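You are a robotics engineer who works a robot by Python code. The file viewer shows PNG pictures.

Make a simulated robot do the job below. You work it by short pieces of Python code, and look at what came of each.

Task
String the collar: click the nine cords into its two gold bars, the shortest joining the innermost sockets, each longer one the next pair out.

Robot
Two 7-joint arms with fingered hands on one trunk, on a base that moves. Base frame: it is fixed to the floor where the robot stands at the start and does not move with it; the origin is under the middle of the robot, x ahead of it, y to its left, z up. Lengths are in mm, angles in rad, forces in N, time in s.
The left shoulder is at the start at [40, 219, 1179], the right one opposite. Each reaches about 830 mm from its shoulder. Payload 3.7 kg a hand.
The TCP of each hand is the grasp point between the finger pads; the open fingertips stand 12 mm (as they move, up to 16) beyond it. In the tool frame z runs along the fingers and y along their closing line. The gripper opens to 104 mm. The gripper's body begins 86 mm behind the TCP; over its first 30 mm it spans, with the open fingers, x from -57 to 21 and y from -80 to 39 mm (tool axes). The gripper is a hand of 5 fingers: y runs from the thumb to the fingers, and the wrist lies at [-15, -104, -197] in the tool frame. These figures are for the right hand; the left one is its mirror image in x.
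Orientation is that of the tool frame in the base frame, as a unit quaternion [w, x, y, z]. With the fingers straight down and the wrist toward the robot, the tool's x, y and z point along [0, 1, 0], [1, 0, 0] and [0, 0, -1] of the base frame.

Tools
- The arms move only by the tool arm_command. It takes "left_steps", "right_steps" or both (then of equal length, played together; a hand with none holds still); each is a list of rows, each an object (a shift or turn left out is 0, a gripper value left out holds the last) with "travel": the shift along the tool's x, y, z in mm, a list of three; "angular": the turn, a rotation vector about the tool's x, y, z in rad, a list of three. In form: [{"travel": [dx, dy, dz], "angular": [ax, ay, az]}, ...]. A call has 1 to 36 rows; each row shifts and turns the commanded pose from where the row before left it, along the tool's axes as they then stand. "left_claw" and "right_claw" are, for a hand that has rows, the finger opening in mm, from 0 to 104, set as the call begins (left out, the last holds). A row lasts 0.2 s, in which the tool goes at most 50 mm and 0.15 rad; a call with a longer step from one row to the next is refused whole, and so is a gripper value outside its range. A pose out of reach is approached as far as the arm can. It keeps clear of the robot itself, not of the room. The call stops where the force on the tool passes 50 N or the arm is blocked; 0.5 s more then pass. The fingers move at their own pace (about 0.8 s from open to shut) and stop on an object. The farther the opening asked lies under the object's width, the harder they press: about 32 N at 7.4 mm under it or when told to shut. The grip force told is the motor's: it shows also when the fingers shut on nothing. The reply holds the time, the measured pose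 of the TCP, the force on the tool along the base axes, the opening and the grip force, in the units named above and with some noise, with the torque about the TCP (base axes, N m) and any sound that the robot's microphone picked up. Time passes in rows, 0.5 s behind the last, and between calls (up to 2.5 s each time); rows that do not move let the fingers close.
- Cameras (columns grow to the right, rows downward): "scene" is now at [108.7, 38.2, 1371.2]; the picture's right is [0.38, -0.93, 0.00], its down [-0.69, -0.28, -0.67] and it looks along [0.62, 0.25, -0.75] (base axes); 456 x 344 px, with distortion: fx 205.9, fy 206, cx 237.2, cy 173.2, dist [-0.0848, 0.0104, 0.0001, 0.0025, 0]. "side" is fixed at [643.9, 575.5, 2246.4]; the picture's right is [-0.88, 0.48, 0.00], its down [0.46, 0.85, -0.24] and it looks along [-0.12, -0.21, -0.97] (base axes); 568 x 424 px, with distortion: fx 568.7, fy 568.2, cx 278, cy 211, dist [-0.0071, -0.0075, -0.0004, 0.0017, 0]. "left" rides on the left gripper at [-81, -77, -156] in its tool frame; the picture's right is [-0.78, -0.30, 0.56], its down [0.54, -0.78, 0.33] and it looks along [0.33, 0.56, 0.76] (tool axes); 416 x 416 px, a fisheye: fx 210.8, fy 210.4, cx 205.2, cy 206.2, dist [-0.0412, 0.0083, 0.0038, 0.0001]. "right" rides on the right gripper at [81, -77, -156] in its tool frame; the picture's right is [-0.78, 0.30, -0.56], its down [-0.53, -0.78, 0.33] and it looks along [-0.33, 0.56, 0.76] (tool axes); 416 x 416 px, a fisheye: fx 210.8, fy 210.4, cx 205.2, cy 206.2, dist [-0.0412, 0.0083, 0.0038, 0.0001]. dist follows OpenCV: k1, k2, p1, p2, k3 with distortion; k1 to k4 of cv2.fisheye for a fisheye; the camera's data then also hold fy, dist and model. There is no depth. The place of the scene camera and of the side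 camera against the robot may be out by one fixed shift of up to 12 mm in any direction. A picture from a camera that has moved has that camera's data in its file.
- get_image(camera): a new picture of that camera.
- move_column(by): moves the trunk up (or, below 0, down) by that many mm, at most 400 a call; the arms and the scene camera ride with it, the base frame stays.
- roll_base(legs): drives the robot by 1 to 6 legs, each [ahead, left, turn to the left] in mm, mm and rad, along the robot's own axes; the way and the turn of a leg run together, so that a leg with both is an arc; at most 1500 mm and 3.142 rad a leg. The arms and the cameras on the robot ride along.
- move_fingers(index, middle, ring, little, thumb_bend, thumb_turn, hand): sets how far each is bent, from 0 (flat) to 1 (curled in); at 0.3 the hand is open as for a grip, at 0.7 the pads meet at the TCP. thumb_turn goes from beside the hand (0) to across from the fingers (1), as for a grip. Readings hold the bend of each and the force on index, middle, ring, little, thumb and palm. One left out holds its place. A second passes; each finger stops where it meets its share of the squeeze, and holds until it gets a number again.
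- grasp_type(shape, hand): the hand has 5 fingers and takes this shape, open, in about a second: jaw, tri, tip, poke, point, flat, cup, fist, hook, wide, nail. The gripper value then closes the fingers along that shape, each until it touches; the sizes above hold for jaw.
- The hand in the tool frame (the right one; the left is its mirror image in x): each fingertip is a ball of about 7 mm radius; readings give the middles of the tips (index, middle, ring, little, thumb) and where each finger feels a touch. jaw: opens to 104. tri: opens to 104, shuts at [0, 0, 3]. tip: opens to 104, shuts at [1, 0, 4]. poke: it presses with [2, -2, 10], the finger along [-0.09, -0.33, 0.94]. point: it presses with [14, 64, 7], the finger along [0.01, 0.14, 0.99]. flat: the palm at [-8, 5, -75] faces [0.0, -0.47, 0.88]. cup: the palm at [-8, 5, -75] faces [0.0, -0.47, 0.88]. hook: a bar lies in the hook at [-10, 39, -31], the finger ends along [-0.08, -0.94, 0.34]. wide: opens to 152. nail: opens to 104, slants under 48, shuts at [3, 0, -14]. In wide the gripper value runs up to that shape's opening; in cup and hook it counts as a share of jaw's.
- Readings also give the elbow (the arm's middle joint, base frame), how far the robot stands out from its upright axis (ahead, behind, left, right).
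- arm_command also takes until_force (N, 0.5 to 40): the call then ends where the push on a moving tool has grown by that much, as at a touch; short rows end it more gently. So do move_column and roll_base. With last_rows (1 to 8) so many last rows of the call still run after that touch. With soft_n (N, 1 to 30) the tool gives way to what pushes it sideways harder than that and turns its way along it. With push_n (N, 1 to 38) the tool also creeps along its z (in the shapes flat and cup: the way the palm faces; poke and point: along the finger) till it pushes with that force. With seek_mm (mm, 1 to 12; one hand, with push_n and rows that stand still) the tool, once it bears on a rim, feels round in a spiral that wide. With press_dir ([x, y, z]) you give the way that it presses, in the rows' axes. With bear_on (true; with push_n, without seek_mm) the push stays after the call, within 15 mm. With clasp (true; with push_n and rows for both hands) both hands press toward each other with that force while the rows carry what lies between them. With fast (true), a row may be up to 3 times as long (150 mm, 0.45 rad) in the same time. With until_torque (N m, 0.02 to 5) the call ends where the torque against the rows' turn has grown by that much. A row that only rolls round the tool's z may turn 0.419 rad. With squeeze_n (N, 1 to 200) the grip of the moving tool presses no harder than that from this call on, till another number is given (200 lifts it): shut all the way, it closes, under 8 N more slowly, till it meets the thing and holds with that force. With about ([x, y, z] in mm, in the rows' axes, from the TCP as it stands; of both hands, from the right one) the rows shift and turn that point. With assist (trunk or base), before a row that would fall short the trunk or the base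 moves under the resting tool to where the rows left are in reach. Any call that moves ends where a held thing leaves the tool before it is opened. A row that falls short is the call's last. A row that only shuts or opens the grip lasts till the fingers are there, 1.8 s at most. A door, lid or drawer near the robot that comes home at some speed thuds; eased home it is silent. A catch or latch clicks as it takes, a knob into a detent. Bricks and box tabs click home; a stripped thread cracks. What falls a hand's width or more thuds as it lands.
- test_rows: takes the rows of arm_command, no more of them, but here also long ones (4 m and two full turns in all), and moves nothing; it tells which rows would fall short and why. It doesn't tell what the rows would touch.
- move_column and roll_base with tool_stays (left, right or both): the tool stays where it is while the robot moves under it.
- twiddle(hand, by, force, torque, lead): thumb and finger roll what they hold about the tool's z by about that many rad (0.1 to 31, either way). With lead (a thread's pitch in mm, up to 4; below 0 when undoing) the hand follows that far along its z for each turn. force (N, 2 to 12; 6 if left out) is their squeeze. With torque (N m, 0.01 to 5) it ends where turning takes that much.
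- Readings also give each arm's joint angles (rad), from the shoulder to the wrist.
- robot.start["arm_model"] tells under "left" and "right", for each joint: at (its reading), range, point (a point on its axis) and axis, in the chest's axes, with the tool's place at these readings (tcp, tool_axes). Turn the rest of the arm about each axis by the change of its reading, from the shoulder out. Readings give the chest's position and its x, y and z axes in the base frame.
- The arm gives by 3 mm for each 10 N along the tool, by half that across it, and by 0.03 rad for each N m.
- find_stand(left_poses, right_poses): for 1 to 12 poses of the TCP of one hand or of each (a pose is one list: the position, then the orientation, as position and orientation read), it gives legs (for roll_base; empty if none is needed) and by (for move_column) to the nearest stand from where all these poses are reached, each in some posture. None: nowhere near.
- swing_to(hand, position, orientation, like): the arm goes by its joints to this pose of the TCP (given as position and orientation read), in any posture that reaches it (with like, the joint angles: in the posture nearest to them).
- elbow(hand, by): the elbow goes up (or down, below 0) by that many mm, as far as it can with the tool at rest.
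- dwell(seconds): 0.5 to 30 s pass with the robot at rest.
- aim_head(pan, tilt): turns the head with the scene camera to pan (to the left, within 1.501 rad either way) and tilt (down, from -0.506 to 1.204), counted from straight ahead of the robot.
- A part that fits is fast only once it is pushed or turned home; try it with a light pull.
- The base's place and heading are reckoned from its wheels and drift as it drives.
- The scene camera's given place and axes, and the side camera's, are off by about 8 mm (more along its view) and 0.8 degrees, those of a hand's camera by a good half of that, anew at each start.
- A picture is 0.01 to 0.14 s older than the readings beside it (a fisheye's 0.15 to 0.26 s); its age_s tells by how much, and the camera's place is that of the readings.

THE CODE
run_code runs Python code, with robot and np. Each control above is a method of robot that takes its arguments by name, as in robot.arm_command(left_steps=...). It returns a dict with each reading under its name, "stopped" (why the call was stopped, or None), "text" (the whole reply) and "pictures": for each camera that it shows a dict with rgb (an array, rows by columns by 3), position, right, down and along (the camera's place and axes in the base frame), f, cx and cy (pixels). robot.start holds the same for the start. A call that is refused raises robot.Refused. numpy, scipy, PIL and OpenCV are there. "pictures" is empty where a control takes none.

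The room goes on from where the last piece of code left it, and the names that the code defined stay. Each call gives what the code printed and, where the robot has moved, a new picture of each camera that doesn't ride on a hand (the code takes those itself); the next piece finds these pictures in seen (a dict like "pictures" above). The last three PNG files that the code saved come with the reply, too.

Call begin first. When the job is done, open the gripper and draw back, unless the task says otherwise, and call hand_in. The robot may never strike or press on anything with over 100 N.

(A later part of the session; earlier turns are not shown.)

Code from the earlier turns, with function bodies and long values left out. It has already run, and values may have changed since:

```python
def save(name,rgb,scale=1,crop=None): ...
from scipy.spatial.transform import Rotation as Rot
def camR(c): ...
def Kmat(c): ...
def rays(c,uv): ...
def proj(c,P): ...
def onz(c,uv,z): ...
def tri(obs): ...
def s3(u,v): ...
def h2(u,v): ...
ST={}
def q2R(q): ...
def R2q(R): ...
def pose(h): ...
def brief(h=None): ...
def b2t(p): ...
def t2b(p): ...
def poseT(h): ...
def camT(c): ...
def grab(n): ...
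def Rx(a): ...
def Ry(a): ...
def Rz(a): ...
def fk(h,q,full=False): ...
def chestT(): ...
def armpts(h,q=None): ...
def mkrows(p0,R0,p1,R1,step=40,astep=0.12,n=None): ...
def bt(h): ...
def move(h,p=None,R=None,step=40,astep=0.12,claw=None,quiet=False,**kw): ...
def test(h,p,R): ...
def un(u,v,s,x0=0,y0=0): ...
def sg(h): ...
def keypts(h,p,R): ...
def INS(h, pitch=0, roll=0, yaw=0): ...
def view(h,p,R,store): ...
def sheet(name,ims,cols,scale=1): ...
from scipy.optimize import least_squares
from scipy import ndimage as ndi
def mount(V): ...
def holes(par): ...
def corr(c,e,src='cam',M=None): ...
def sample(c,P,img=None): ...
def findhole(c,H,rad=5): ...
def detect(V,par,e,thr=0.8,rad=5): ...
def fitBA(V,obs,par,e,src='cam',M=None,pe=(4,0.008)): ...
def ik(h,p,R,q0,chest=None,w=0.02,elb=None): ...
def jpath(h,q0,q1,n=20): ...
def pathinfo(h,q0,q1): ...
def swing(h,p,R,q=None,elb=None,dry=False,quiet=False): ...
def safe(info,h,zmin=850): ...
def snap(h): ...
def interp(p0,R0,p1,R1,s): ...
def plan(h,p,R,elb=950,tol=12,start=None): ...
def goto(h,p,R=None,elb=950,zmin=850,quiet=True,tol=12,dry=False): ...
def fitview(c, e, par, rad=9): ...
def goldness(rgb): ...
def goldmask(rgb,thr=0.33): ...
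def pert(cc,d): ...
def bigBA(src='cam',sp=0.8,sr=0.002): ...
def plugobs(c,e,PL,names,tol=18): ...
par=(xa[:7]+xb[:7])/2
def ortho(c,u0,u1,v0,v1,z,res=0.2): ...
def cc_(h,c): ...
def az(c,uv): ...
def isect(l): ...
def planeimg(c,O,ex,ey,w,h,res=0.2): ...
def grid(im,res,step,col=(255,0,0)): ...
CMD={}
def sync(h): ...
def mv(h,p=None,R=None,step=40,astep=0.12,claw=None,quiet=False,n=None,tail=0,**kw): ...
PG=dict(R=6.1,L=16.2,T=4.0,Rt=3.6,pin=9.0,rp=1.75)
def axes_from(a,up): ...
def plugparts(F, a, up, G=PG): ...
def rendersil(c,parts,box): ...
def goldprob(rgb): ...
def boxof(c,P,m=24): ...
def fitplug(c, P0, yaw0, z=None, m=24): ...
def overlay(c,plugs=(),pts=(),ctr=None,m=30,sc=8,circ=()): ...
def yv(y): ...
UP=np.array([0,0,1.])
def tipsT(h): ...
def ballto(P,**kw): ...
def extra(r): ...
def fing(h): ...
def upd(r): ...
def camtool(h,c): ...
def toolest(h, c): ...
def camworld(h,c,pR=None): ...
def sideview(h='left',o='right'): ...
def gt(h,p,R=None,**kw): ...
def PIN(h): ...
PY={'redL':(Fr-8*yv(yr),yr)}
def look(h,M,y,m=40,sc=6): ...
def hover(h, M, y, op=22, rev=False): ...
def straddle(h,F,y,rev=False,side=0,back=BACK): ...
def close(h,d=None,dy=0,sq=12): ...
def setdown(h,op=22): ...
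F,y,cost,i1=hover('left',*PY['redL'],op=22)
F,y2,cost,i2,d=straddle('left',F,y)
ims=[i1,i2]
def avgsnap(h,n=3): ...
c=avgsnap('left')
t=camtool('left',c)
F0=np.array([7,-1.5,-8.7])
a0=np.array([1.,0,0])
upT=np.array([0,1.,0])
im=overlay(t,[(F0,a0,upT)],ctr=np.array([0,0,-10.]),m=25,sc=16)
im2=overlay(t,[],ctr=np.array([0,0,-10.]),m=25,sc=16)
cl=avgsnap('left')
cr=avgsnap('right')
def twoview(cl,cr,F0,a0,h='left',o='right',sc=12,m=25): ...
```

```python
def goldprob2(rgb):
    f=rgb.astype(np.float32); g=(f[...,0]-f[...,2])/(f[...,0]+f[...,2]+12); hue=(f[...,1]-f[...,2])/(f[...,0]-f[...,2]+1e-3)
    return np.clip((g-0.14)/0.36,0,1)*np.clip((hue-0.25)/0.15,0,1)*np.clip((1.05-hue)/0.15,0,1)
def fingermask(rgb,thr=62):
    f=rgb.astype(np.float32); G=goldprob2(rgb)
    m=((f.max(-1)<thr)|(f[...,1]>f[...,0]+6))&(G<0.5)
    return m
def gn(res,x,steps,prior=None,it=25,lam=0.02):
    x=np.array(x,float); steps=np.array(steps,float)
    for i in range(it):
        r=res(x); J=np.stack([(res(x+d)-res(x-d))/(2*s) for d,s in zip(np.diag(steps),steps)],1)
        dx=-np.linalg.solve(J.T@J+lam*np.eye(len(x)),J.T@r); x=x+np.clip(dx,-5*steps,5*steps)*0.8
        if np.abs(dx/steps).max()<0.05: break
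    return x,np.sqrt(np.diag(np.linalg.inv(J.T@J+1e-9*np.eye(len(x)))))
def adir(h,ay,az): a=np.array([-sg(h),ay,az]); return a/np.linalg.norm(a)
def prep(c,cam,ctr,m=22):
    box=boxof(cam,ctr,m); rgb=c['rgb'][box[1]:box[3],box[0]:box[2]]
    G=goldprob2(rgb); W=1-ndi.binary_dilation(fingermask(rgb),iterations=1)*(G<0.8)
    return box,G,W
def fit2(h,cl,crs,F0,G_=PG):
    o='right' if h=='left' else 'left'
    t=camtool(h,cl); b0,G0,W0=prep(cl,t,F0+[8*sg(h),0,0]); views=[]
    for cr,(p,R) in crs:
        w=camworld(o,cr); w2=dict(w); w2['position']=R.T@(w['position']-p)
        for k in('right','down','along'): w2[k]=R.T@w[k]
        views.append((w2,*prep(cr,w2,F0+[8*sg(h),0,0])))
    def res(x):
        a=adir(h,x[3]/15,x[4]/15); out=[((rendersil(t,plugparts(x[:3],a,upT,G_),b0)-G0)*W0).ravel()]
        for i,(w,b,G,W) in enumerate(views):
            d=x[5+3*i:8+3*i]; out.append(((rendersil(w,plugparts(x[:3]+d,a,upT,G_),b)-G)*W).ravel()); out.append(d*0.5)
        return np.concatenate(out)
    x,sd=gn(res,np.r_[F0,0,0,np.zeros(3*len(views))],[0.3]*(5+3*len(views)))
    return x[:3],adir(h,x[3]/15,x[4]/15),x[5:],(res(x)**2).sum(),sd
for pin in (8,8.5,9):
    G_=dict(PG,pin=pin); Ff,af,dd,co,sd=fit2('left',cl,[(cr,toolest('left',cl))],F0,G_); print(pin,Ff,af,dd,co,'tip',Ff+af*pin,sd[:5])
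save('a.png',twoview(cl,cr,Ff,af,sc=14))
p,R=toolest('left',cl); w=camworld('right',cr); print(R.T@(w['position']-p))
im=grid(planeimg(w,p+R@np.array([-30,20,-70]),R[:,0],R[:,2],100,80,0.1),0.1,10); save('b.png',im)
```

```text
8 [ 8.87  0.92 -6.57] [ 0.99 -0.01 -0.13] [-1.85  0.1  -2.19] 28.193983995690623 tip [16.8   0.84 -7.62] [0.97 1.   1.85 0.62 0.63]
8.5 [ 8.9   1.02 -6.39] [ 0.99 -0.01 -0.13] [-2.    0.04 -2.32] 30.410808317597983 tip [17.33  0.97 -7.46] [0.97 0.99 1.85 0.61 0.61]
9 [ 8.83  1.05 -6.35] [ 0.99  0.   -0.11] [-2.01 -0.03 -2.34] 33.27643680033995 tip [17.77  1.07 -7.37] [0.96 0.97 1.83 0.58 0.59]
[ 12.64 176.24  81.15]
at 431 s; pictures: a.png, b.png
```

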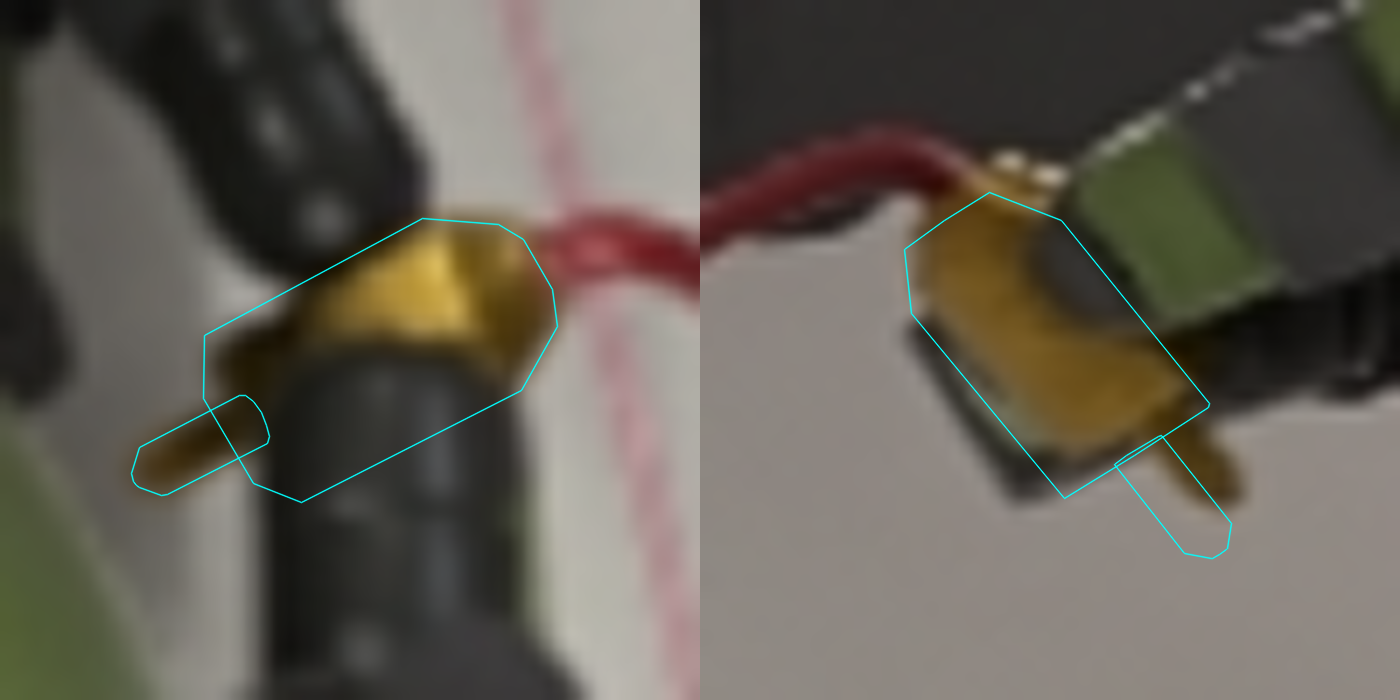

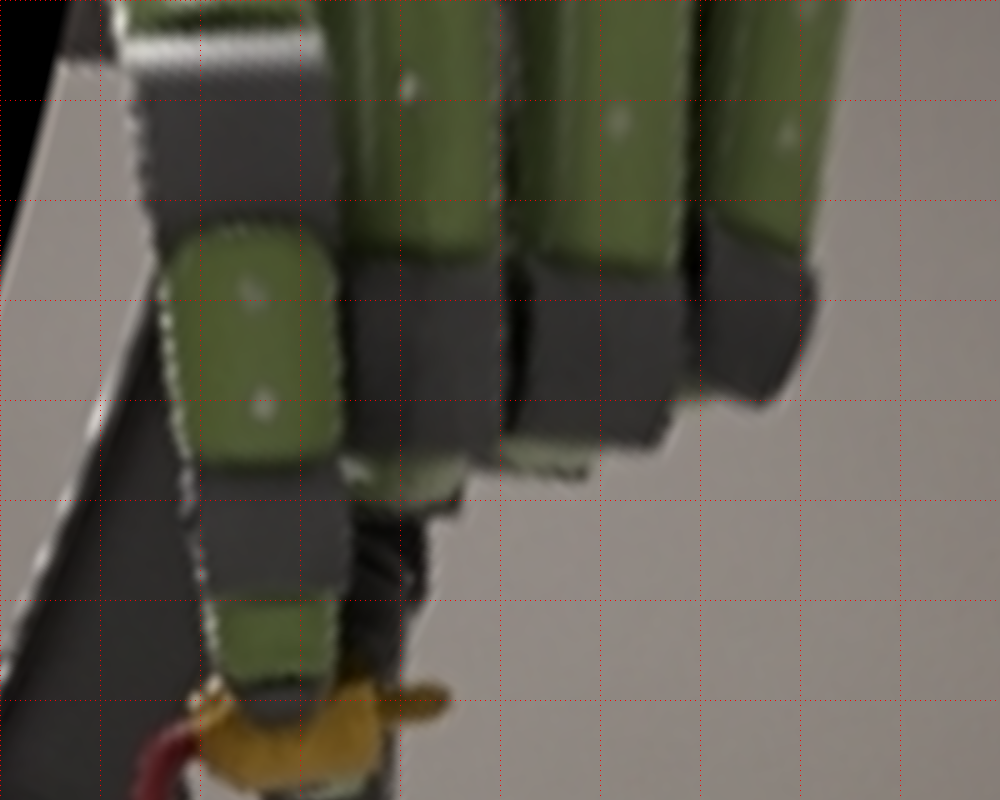

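```python
Rv=INS('left',0,55,0)
q,er,pts=ik('left',[620,-50,1000],Rv,ST['left_joint angles'],elb=980); print(q.round(2),er,pts[3],pts[5])
mv('left',[620,-50,1000],Rv,step=20,astep=0.08,tail=3)
cl2=avgsnap('left'); cr2=avgsnap('right')
p,R=toolest('left',cl2); w=camworld('right',cr2); print(R.T@(w['position']-p))
im=grid(planeimg(w,p+R@np.array([-40,-70,-15]),R[:,0],R[:,1],100,140,0.1),0.1,10); save('b.png',im)
Ff2,af2,dd,co,sd=fit2('left',cl2,[(cr2,toolest('left',cl2))],F0,dict(PG,pin=8)); print(Ff2,af2,dd,co)
save('a.png',twoview(cl2,cr2,Ff2,af2,sc=14))
```

```text
[ 0.47  0.67 -0.53  1.71  2.31 -1.06 -1.35] 0.00012105306247700836 [375.8  300.58 979.69] [ 635.    171.56 1027.66]
left p [620.7 -50.1 999.1] x [ 1. -0. -0.] z [-0.01 -0.82 -0.57] F [-0.1  0.   0.5] w 3.1 gf 20.1 elb [365. 242. 933.] j [ 0.36  0.43 -0.23  1.72  2.01 -1.29 -1.18] stop None
   err [ 0.7 -0.1 -0.9] [ 1.  4. -3.] {}
[-18.18  43.86 188.39]
[10.6   3.83 -0.69] [ 1.    0.01 -0.02] [-3.73 -2.15  0.89] 60.90160290885035
at 435 s; pictures: scene, side, b.png, a.png
```

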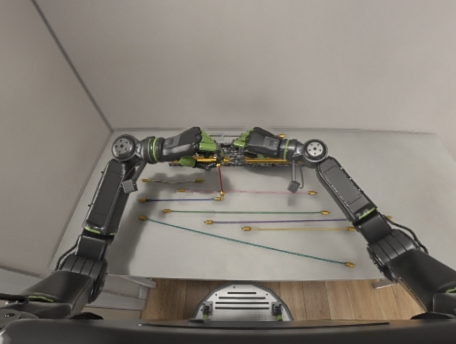

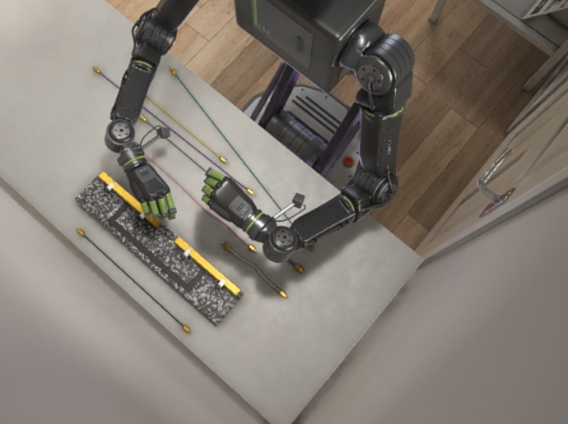

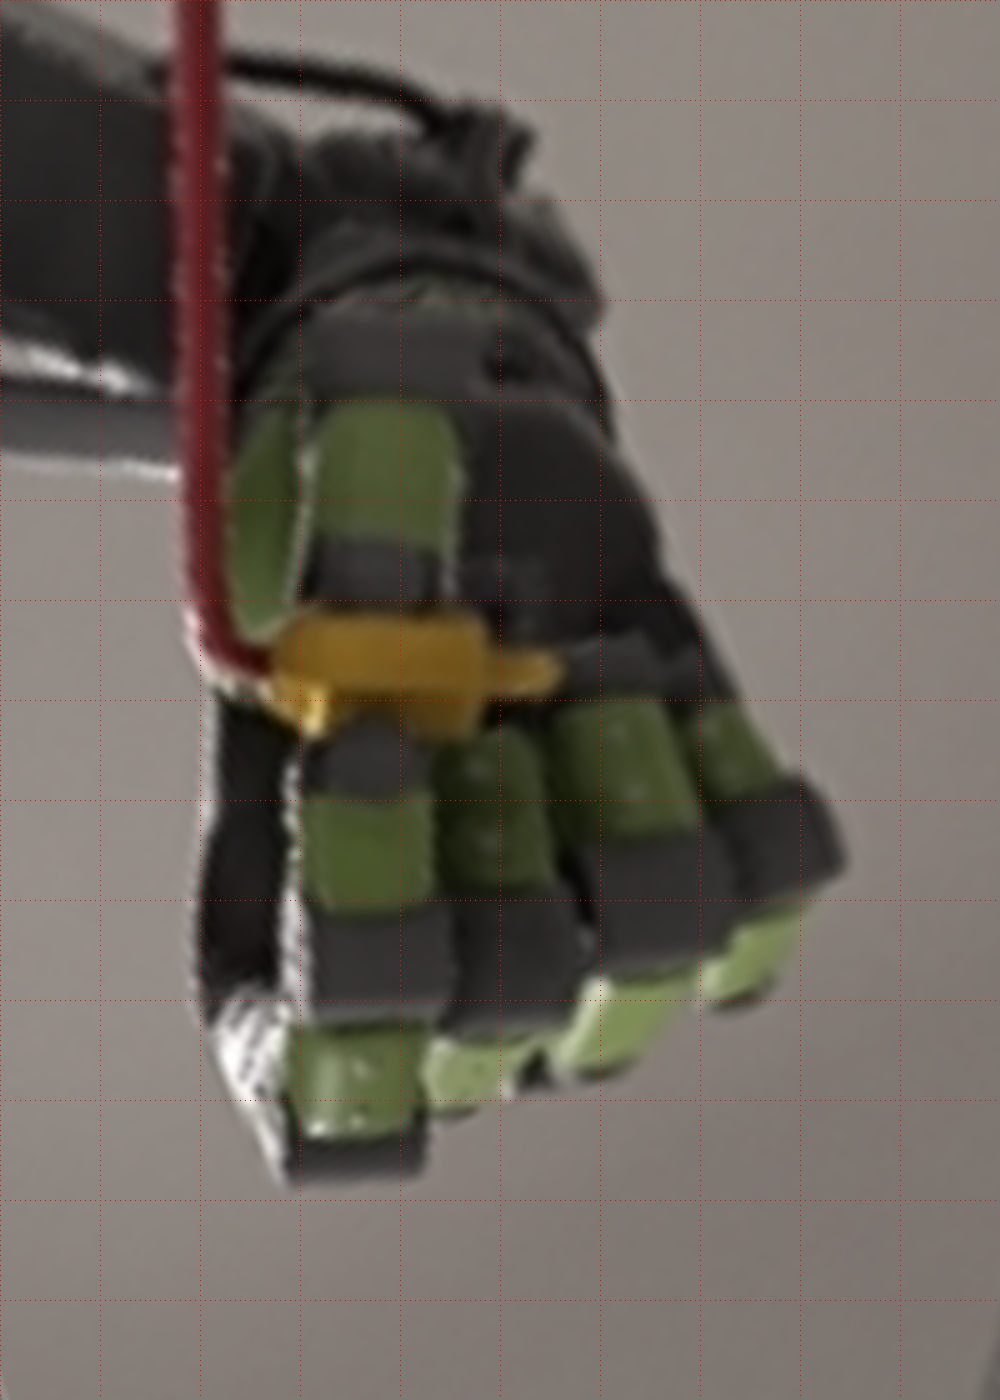

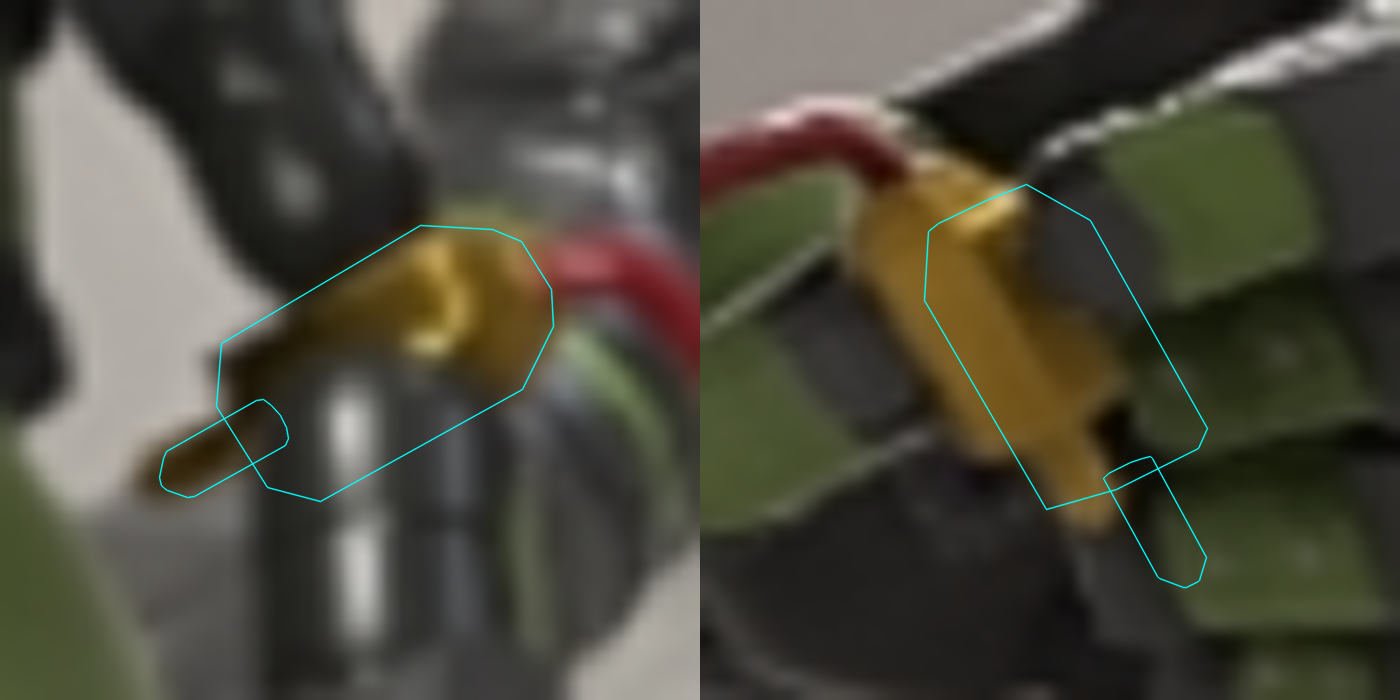

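```python
PG['pin']=8.2
mv('left',[620,-20,990],INS('left',0,15,20),step=20,quiet=True)
gt('right',[660,-480,960],INS('right',10,10,-50),quiet=False)
mv('left',[684,-195,965],INS('left',0,0,80),step=20,tail=5)
mv('left',[684,-185,925],step=8,quiet=True)
mv('left',[684,-140,880],step=10,quiet=True)
mv('left',[684,-95,840],step=10,quiet=True)
mv('left',[690,-45,825],INS('left',0,0,70),step=10); fing('left')
c=snap('left'); save('a.png',c['rgb'],2.5)
```

```text
right p [ 660.4 -480.1  959.8] x [-0.61  0.77 -0.17] z [ 0.24 -0.03 -0.97] F [ 0.2 -0.5 -0.2] w 23.0 gf 0.0 elb [ 287. -564.  990.] j [ 0.1   0.83  0.29  1.94  1.22 -1.35 -0.58] stop None
left p [ 683.  -194.4  962.5] x [0.18 0.98 0.  ] z [-0.  0. -1.] F [-0.2 -0.1  0.7] w 2.7 gf 19.6 elb [ 522.  103. 1043.] j [ 1.03  0.02 -1.1   1.7   0.42 -1.75  1.03] stop None
   err [-1.   0.6 -2.5] [ 3.  4. -4.] {}
left p [689.7 -46.  824.2] x [0.35 0.94 0.  ] z [-0.01  0.   -1.  ] F [-0.4 -0.4  0.1] w 2.9 gf 19.4 elb [ 452.  259. 1001.] j [ 0.78  0.53 -1.15  1.82  0.47 -1.22  0.81] stop None
   err [-0.3 -1.  -0.8] [ 2.  5. -4.] {}
{'width': 2.9, 'finger_force': 19.4, 'shape': 'nail', 'bend': [0.75, 1.0, 1.0, 1.0, 0.5, 1.0], 'finger forces': [20.1, 0.1, 0.0, 0.0, 19.2, 0.0], 'touch': [[-1.8, 2.8, -7.6], None, None, None, [-3.1, -7.5, -11.8]]} [[-4.0, 7.6, -13.5], [-3.0, -10.3, -13.5]]
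at 453 s; pictures: scene, side, a.png
```

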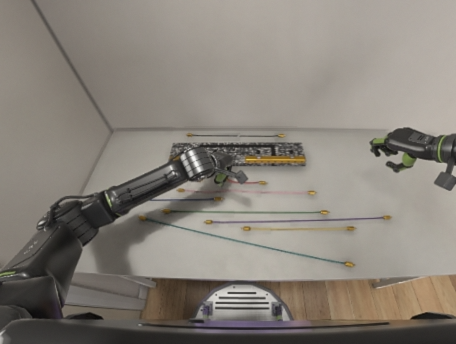

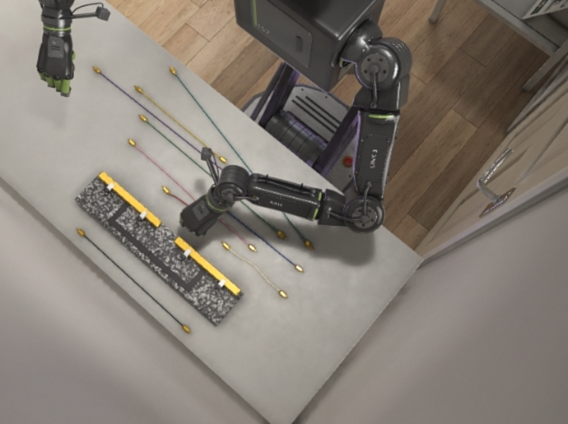

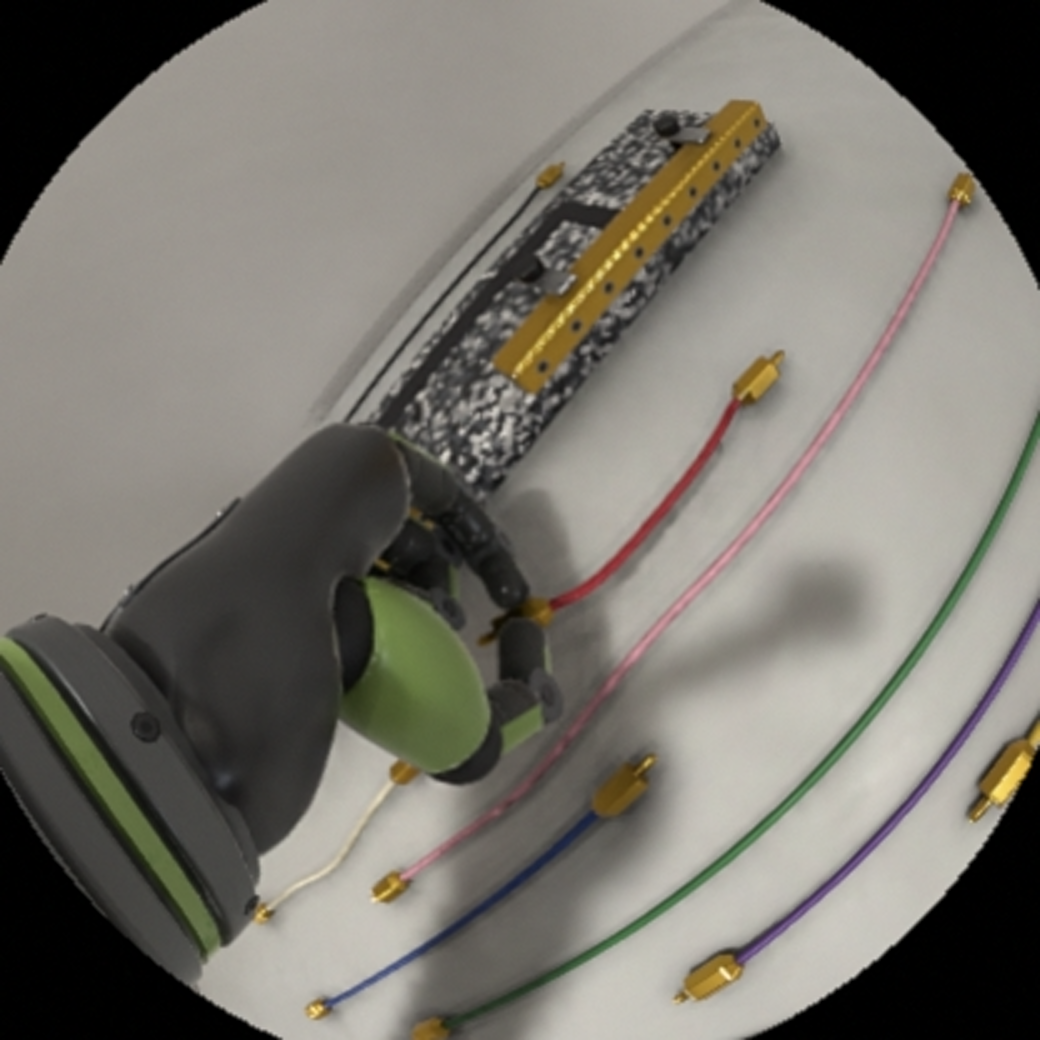

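```python
par[5]=80.0; par[6]=23.0; H=holes(par); print(H[[0,8,9,17]])
def hid(h,k): return k if h=='left' else 9+k
def locate(h,c,sp=0.8,sr=0.003,skip=()):
    # tool pose in the frame of the holes, from the holes seen by the hand's camera
    p,R=toolest(h,c); w=camworld(h,c,(p,R)); obs=[]
    for k in range(18):
        if k in skip: continue
        d=H[k]-w['position']; dist=np.linalg.norm(d); uv=proj(w,H[k])[0]
        if dist>420 or d[0]/dist<0.24 or np.hypot(uv[0]-207,uv[1]-207)>220 or uv.min()<6 or uv.max()>410: continue
        P,s=findhole(w,H[k],4)
        if s>0.72: obs.append((k,proj(w,P)[0],s,P-H[k]))
    if obs:
        med=np.median([x[3] for x in obs],0); obs=[x for x in obs if np.linalg.norm(x[3]-med)<2]
    if len(obs)<2: return p,R,[],0
    K=[x[0] for x in obs]; UV=np.array([x[1] for x in obs])
    def mk(x): return p+x[:3],Rot.from_rotvec(x[3:]).as_matrix()@R
    def res(x): return np.r_[((proj(camworld(h,c,mk(x)),H[K])-UV)/0.12).ravel(),x[:3]/sp,x[3:]/sr]
    s=least_squares(res,np.zeros(6),loss='soft_l1',x_scale=[1,1,1,.003,.003,.003])
    return (*mk(s.x),K,res(s.x)[:-6].std()*0.12)
TIP={'left':np.array([15.2,-0.6,-10.4])}
Ri=INS('left',-3,28,0); k=0
mv('left',H[0]+[-40,0,3]-INS('left',0,10,30)@TIP['left'],INS('left',0,10,30),step=10,astep=0.08,claw=0,squeeze_n=14)
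mv('left',H[0]+[-14,0,0]-Ri@TIP['left'],Ri,step=10,astep=0.08,tail=2); fing('left')
c=avgsnap('left'); p,R,K,rms=locate('left',c); print(p,K,rms,p-toolest('left',c)[0],'tip-hole',p+R@TIP['left']-H[0])
w=camworld('left',c,(p,R))
save('a.png',c['rgb'],2.5)
save('b.png',overlay(w,[],pts=[p+R@TIP['left'],H[0],H[1]],ctr=p+R@TIP['left'],m=30,sc=14))
```

```text
[[ 756.36  -44.93  830.92]
 [ 755.55  139.06  831.4 ]
 [ 756.72 -124.93  830.71]
 [ 757.53 -308.93  830.23]]
left p [703.8 -56.2 823.6] x [ 0.87  0.5  -0.01] z [ 0.08 -0.16 -0.98] F [-0.8  0.2 -0.3] w 4.2 gf 13.9 elb [ 456.  292. 1044.] j [ 0.93  0.66 -1.31  1.62  1.23 -0.64 -0.21] stop None
   err [-0.6 -1.6 -0.2] [-5.  3. -4.] {}
left p [725.4 -51.8 823.9] x [ 1.   -0.03 -0.05] z [-0.06 -0.47 -0.88] F [-0.4  0.9  0.3] w 4.2 gf 13.7 elb [ 480.  229. 1014.] j [ 0.88  0.42 -1.    0.93  2.11 -1.18 -1.56] stop None
   err [-1.2 -1.8  1.2] [ 2.  3. -2.] {}
{'width': 4.2, 'finger_force': 13.7, 'shape': 'nail', 'bend': [0.75, 1.0, 1.0, 1.0, 0.5, 1.0], 'finger forces': [14.8, 0.1, 0.0, 0.0, 14.0, 0.1], 'touch': [[-2.4, 2.7, -9.0], None, None, None, [-3.5, -8.3, -12.7]]} [[-3.9, 7.2, -13.8], [-3.5, -12.5, -13.5]]
[725.79 -51.21 820.64] [3, 4, 5] 0.04014741933313066 [ 0.73  0.14 -3.15] tip-hole [-14.81  -1.28  -2.14]
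at 458 s; pictures: scene, side, a.png, b.png
```

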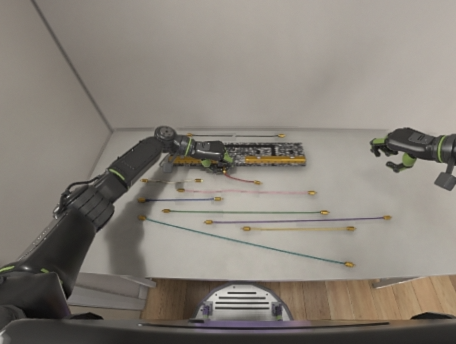

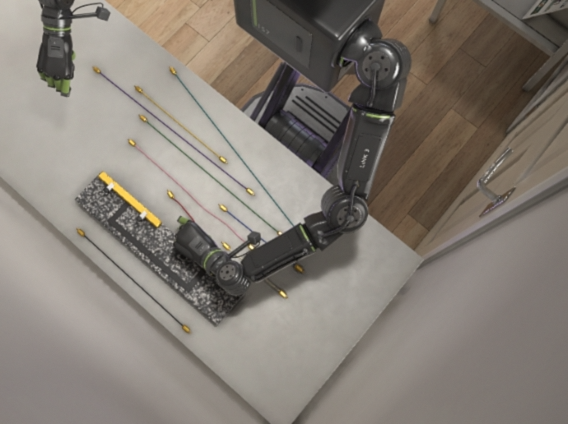

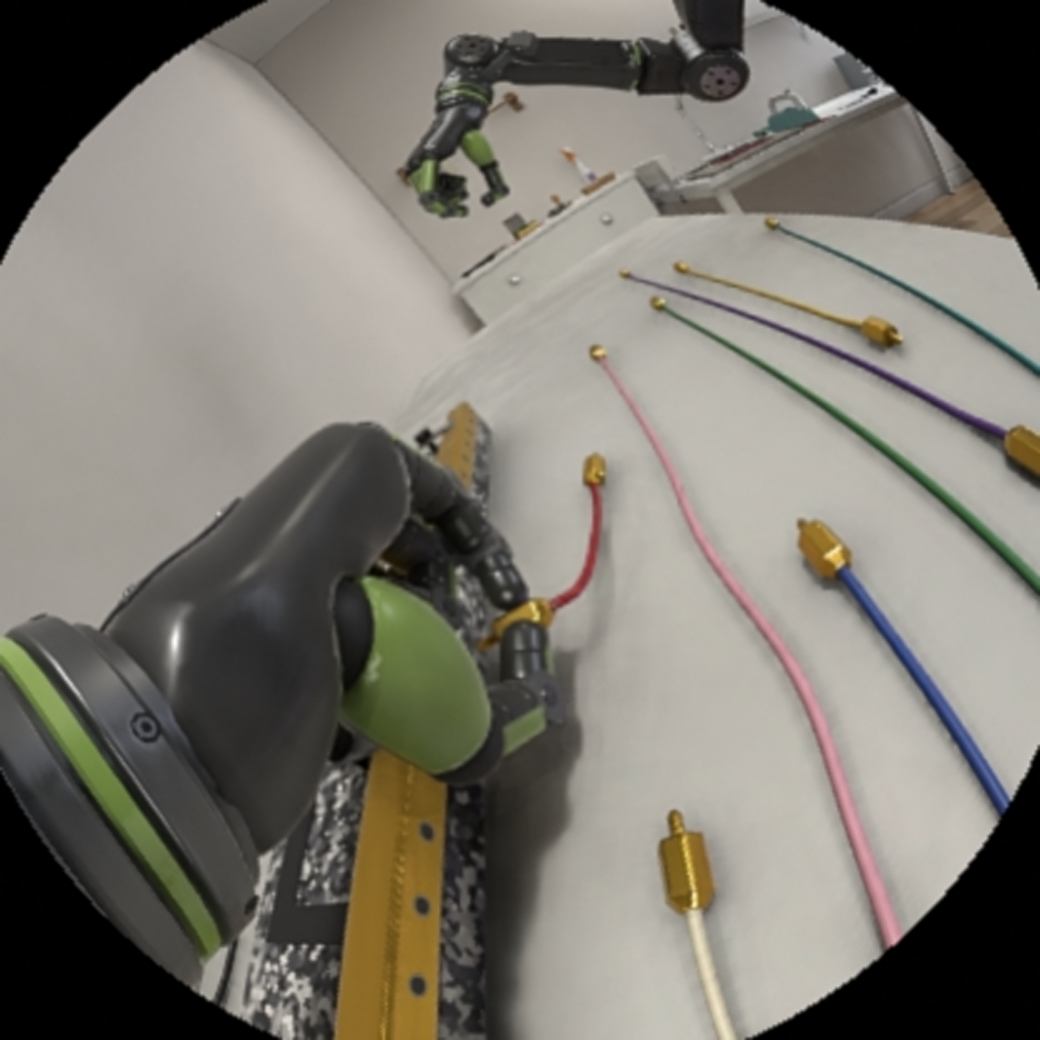

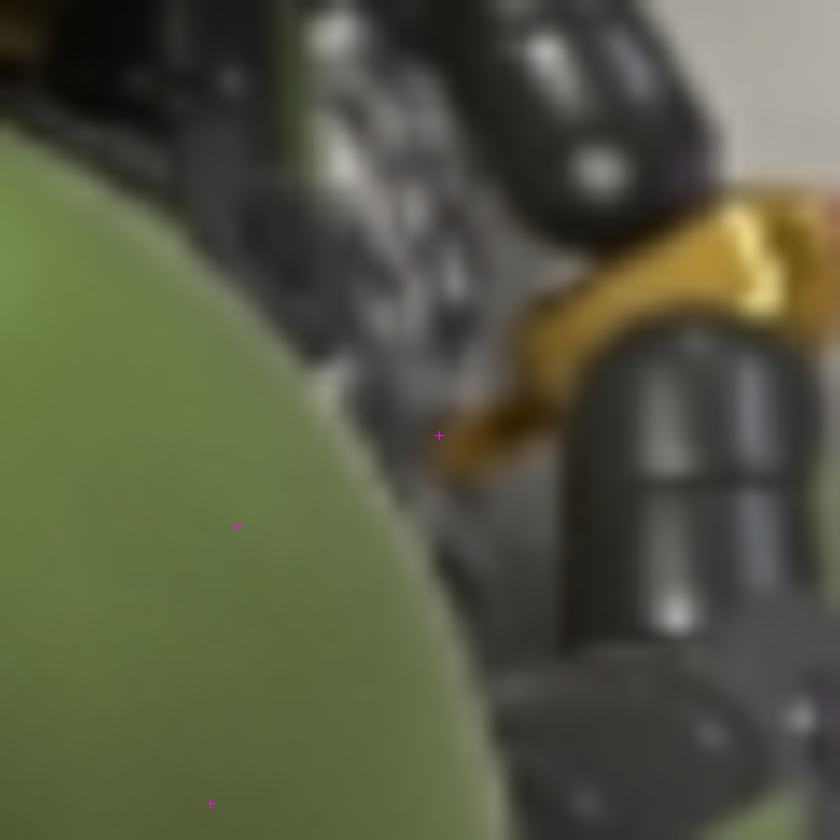

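```python
Ro=INS('right',65,0,-10); po=np.array([875,-170,905.]); print(keypts('right',po,Ro))
gt('right',[760,-400,950],INS('right',45,5,-20))
gt('right',po+[0,-40,10],Ro,quiet=False); mv('right',po,Ro,step=10)
cr=avgsnap('right'); pr,Rr,K,rms=locate('right',cr); print(K,rms,pr-toolest('right',cr)[0])
w2=camworld('right',cr,(pr,Rr))
save('a.png',cr['rgb'],2.5)
save('b.png',overlay(w2,[],pts=[p+R@TIP['left'],H[0],H[1]],ctr=p+R@TIP['left'],m=30,sc=14))
```

```text
{'cam': array([ 689., -215.,  898.]), 'wrist': array([ 687., -243., 1002.]), 'idx': array([ 888., -113.,  904.]), 'thumb': array([ 867., -229.,  904.]), 'b1': array([823., -95., 909.]), 'b2': array([ 762., -231.,  926.]), 'b3': array([ 853., -125.,  983.]), 'b4': array([ 796., -237., 1000.])}
right p [ 874.8 -209.5  914.8] x [-0.42  0.07 -0.9 ] z [ 0.89 -0.16 -0.43] F [ 0.8  0.  -0.1] w 23.0 gf 0.0 elb [ 428. -409.  947.] j [ 0.57  0.28 -0.51  1.48  0.57 -0.63 -1.36] stop None
right p [ 874.6 -170.8  904.7] x [-0.42  0.07 -0.9 ] z [ 0.89 -0.16 -0.43] F [0.  0.9 0.2] w 23.0 gf 0.1 elb [ 432. -379.  945.] j [ 0.58  0.2  -0.55  1.44  0.45 -0.61 -1.29] stop None
   err [-0.4 -0.8 -0.3] [-0.  5. -2.] {}
[0, 1, 9, 10, 11, 12, 13, 14, 15] 0.08393270337594189 [-0.18  0.11 -0.71]
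at 465 s; pictures: scene, side, a.png, b.png
```

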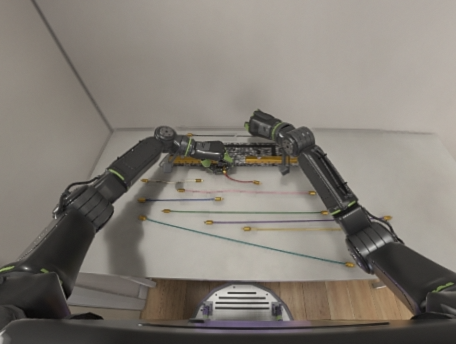

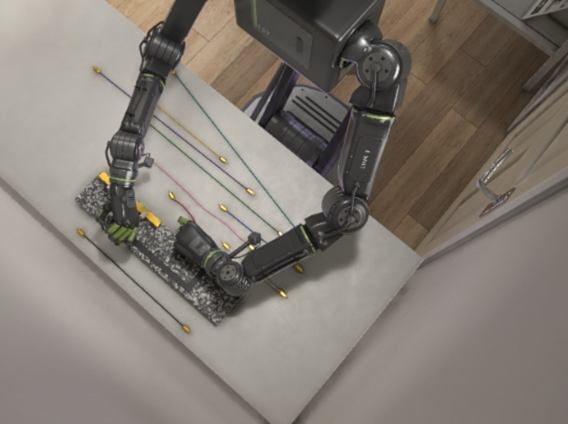

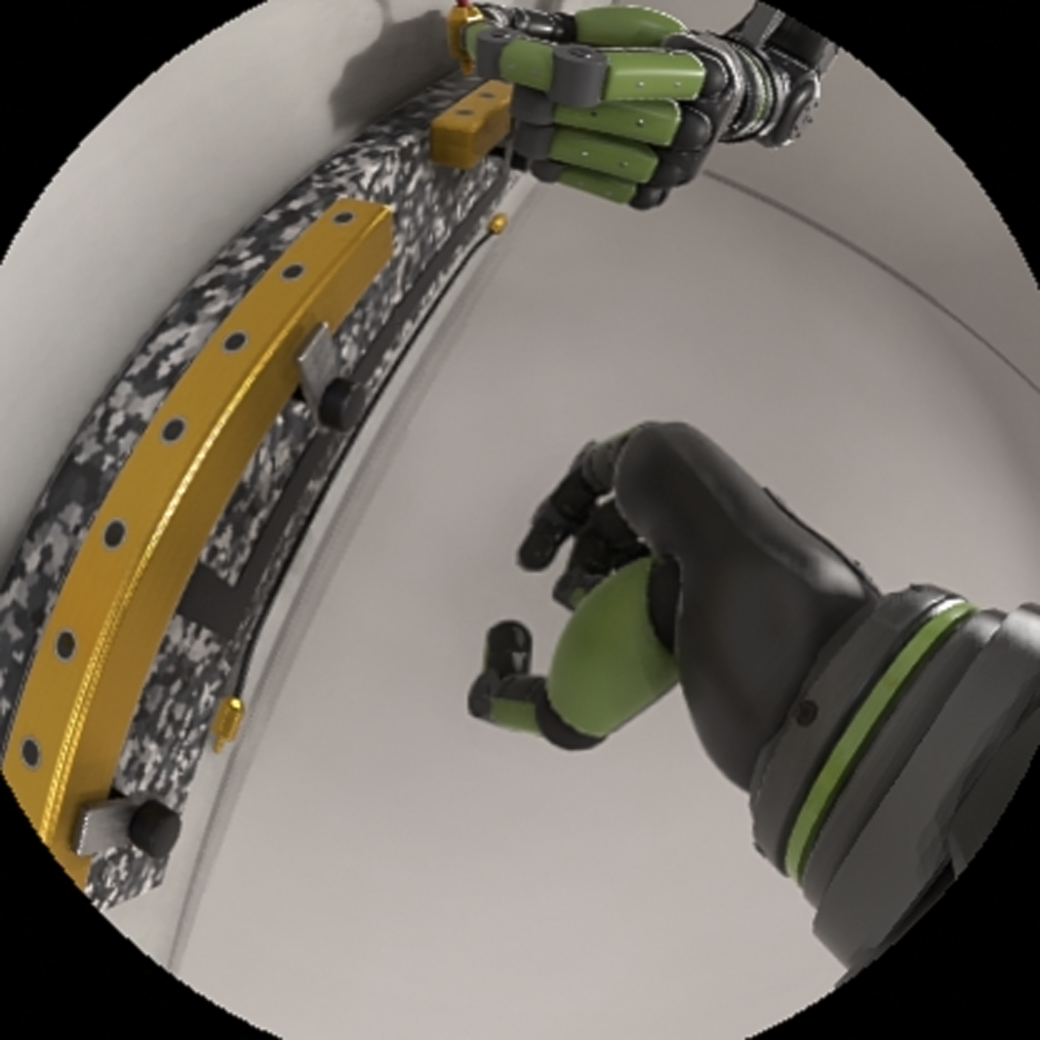

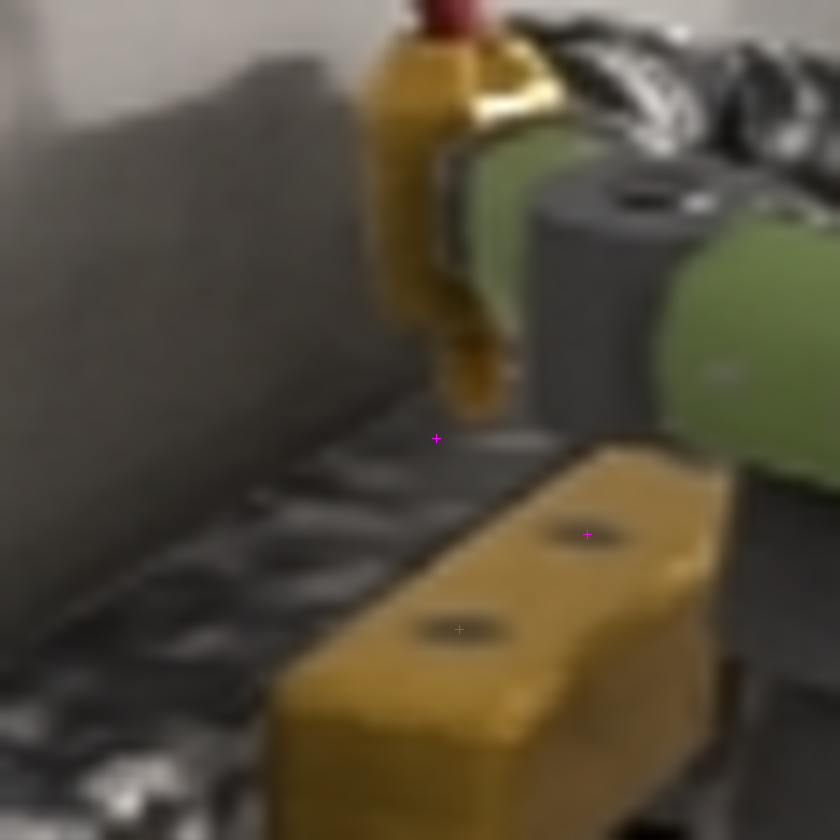

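```python
def ovpx(cam,ctr,x,y,m=30,sc=14):
    b=boxof(cam,ctr,m); return (b[0]+(x+.5)/sc-.5,b[1]+(y+.5)/sc-.5)
T0=p+R@TIP['left']
Tm,er=tri([(w,ovpx(w,T0,440,468)),(w2,ovpx(w2,T0,478,421))]); print('manual tip-hole',Tm-H[0],er,'in tool',R.T@(Tm-p))
def capsule(T,a,L=6.5,r=1.7):
    a,s,n=axes_from(a,UP); t=np.radians(np.arange(12)*30); r2=np.cos(t)[:,None]*s+np.sin(t)[:,None]*n
    return np.vstack([T-a*L+r2*r,T-a*r+r2*r,T-a*r*0.5+r2*r*0.866,T-a*0.134*r+r2*r*0.5,T[None]])
def pinmap(c,cam,T,a,m=12):
    box=boxof(cam,T-3*a,m); rgb=c['rgb'][box[1]:box[3],box[0]:box[2]].astype(np.float32)
    g=(rgb[...,0]-rgb[...,2])/(rgb[...,0]+rgb[...,2]+12); return box,g
def fittip(cam,c,T,a):
    # 2D fit of the pin's end in one picture: returns the tip pixel and a score
    box,g=pinmap(c,cam,T,a); d=T-cam['position']; d/=np.linalg.norm(d); e1=np.cross(d,UP); e1/=np.linalg.norm(e1); e2=np.cross(d,e1)
    def score(x):
        Tx=T+x[0]*e1+x[1]*e2
        M=rendersil(cam,[capsule(Tx,a,L=9)],box); Wm=rendersil(cam,[capsule(Tx+2.2*a,a,L=6.4,r=3.6)],box)
        mw=(M*Wm).sum()/Wm.sum(); gw=(g*Wm).sum()/Wm.sum()
        cov=((M-mw)*(g-gw)*Wm).sum(); return cov/np.sqrt((((M-mw)**2*Wm).sum())*(((g-gw)**2*Wm).sum()+0.02*Wm.sum()*0.1))
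    gs=np.arange(-4,4.1,0.8); best=max(((score((i,j))-0.004*(i*i+j*j),i,j) for i in gs for j in gs))
    from scipy.optimize import minimize
    s=minimize(lambda x:-score(x),best[1:],method='Nelder-Mead',options=dict(xatol=0.03,fatol=1e-4,initial_simplex=np.array(best[1:])+np.array([[0,0],[.5,0],[0,.5]])))
    Tx=T+s.x[0]*e1+s.x[1]*e2; return proj(cam,Tx)[0],-s.fun
aw=R@adir('left',0,-0.1)
u1,s1=fittip(w,c,T0,aw); u2,s2=fittip(w2,cr,T0,aw); Ta,er=tri([(w,u1),(w2,u2)]); print('auto',Ta-H[0],er,s1,s2,u1,ovpx(w,T0,440,468),u2,ovpx(w2,T0,478,421))
save('a.png',np.hstack([overlay(x,[(Ta-8.2*aw,aw,R[:,1])],pts=[Ta,H[0]],ctr=Ta,m=25,sc=12) for x in (w,w2)]))
```

```text
manual tip-hole [-15.37   2.68  -1.26] [0.3033130579098503, 0.3033130579100885] in tool [ 14.5   -3.69 -13.  ]
auto [-15.78   2.26  -1.45] [0.03552816784071126, 0.035528167840763375] 0.9211950898170471 0.9287667274475098 [191.1  258.52] (190.96428571428572, 258.9642857142857) [186.12  29.02] (186.67857142857144, 29.607142857142858)
at 465 s; pictures: a.png
```

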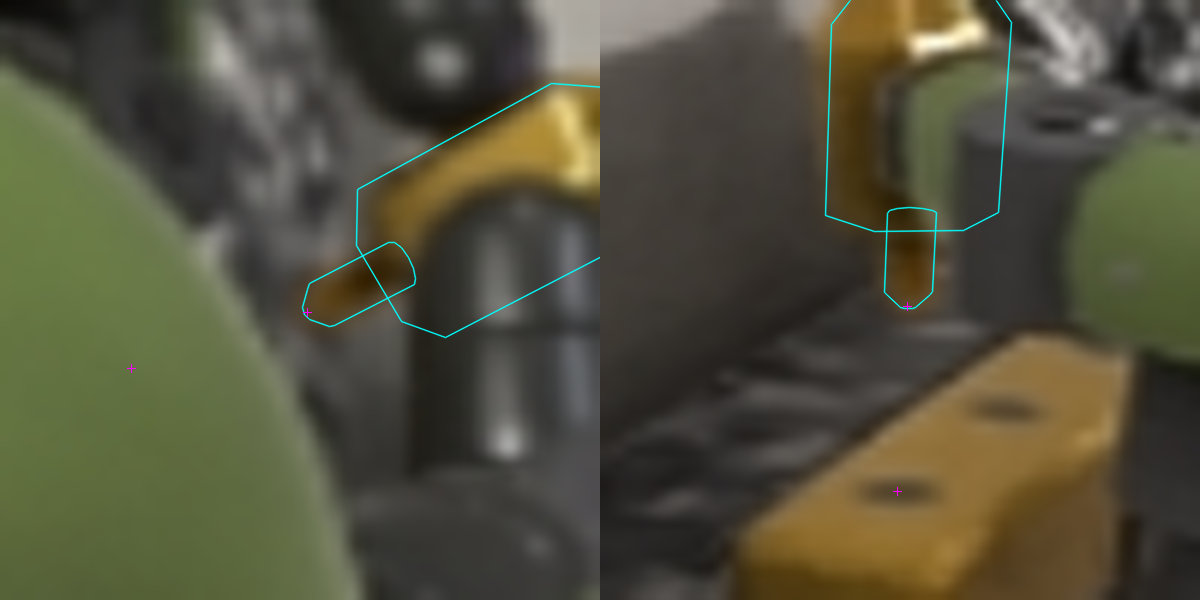

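```python
OTH={'left':'right','right':'left'}
def both(h,k,n=2,fit=True,m=22,sc=11):
    o=OTH[h]; c=avgsnap(h,n); co=avgsnap(o,n)
    p,R,K,rms=locate(h,c); po_,Ro_,Ko,rmo=locate(o,co)
    w=camworld(h,c,(p,R)); w2=camworld(o,co,(po_,Ro_)); T0=p+R@TIP[h]; a=R@AX[h]; Hk=H[hid(h,k)]
    out=dict(c=c,co=co,w=w,w2=w2,p=p,R=R,T=T0,K=K,Ko=Ko)
    msg=f'own holes {K} {rms:.2f} corr {(p-toolest(h,c)[0]).round(1)} | obs holes {Ko} {rmo:.2f} | pred tip-hole {(T0-Hk).round(2)}'
    if fit:
        u1,s1=fittip(w,c,T0,a); u2,s2=fittip(w2,co,T0,a); Ta,er=tri([(w,u1),(w2,u2)]); out.update(T=Ta,s=(s1,s2),er=er[0])
        msg+=f' | fit {(Ta-Hk).round(2)} miss {er[0]:.2f} scores {s1:.2f} {s2:.2f} in tool {(R.T@(Ta-p)).round(1)}'
    print(msg); T=out['T']
    out['im']=np.hstack([overlay(x,[(T-8.2*a,a,R[:,1])],pts=[Hk],ctr=T-6*a,m=m,sc=sc) for x in (w,w2)])
    return out
TIP['left']=R.T@((Ta+Tm)/2-p); AX={'left':adir('left',0,-0.15)}
mv('left',CMD['left'][0]+(H[0]+[-4,0,0]-(Ta+Tm)/2),step=4,tail=1,quiet=True)
b=both('left',0); save('a.png',b['im']); fing('left')
```

```text
own holes [3, 4, 5] 0.04 corr [ 0.7 -0.3 -0.9] | obs holes [0, 9, 10, 11, 12, 13, 14, 15] 0.10 | pred tip-hole [-4.58 -0.32 -0.14] | fit [-5.91 -5.37 -0.58] miss 0.59 scores 0.93 0.77 in tool [ 13.1   0.7 -10. ]
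{'width': 3.4, 'finger_force': 13.9, 'shape': 'nail', 'bend': [0.75, 1.0, 1.0, 1.0, 0.5, 1.0], 'finger forces': [13.7, 0.0, 0.1, 0.0, 13.4, 0.0], 'touch': [[-6.1, 3.0, -8.3], None, None, None, [-5.1, -7.8, -9.0]]} [[-6.9, 6.7, -13.7], [-2.2, -11.6, -13.9]]
at 467 s; pictures: scene, side, a.png
```

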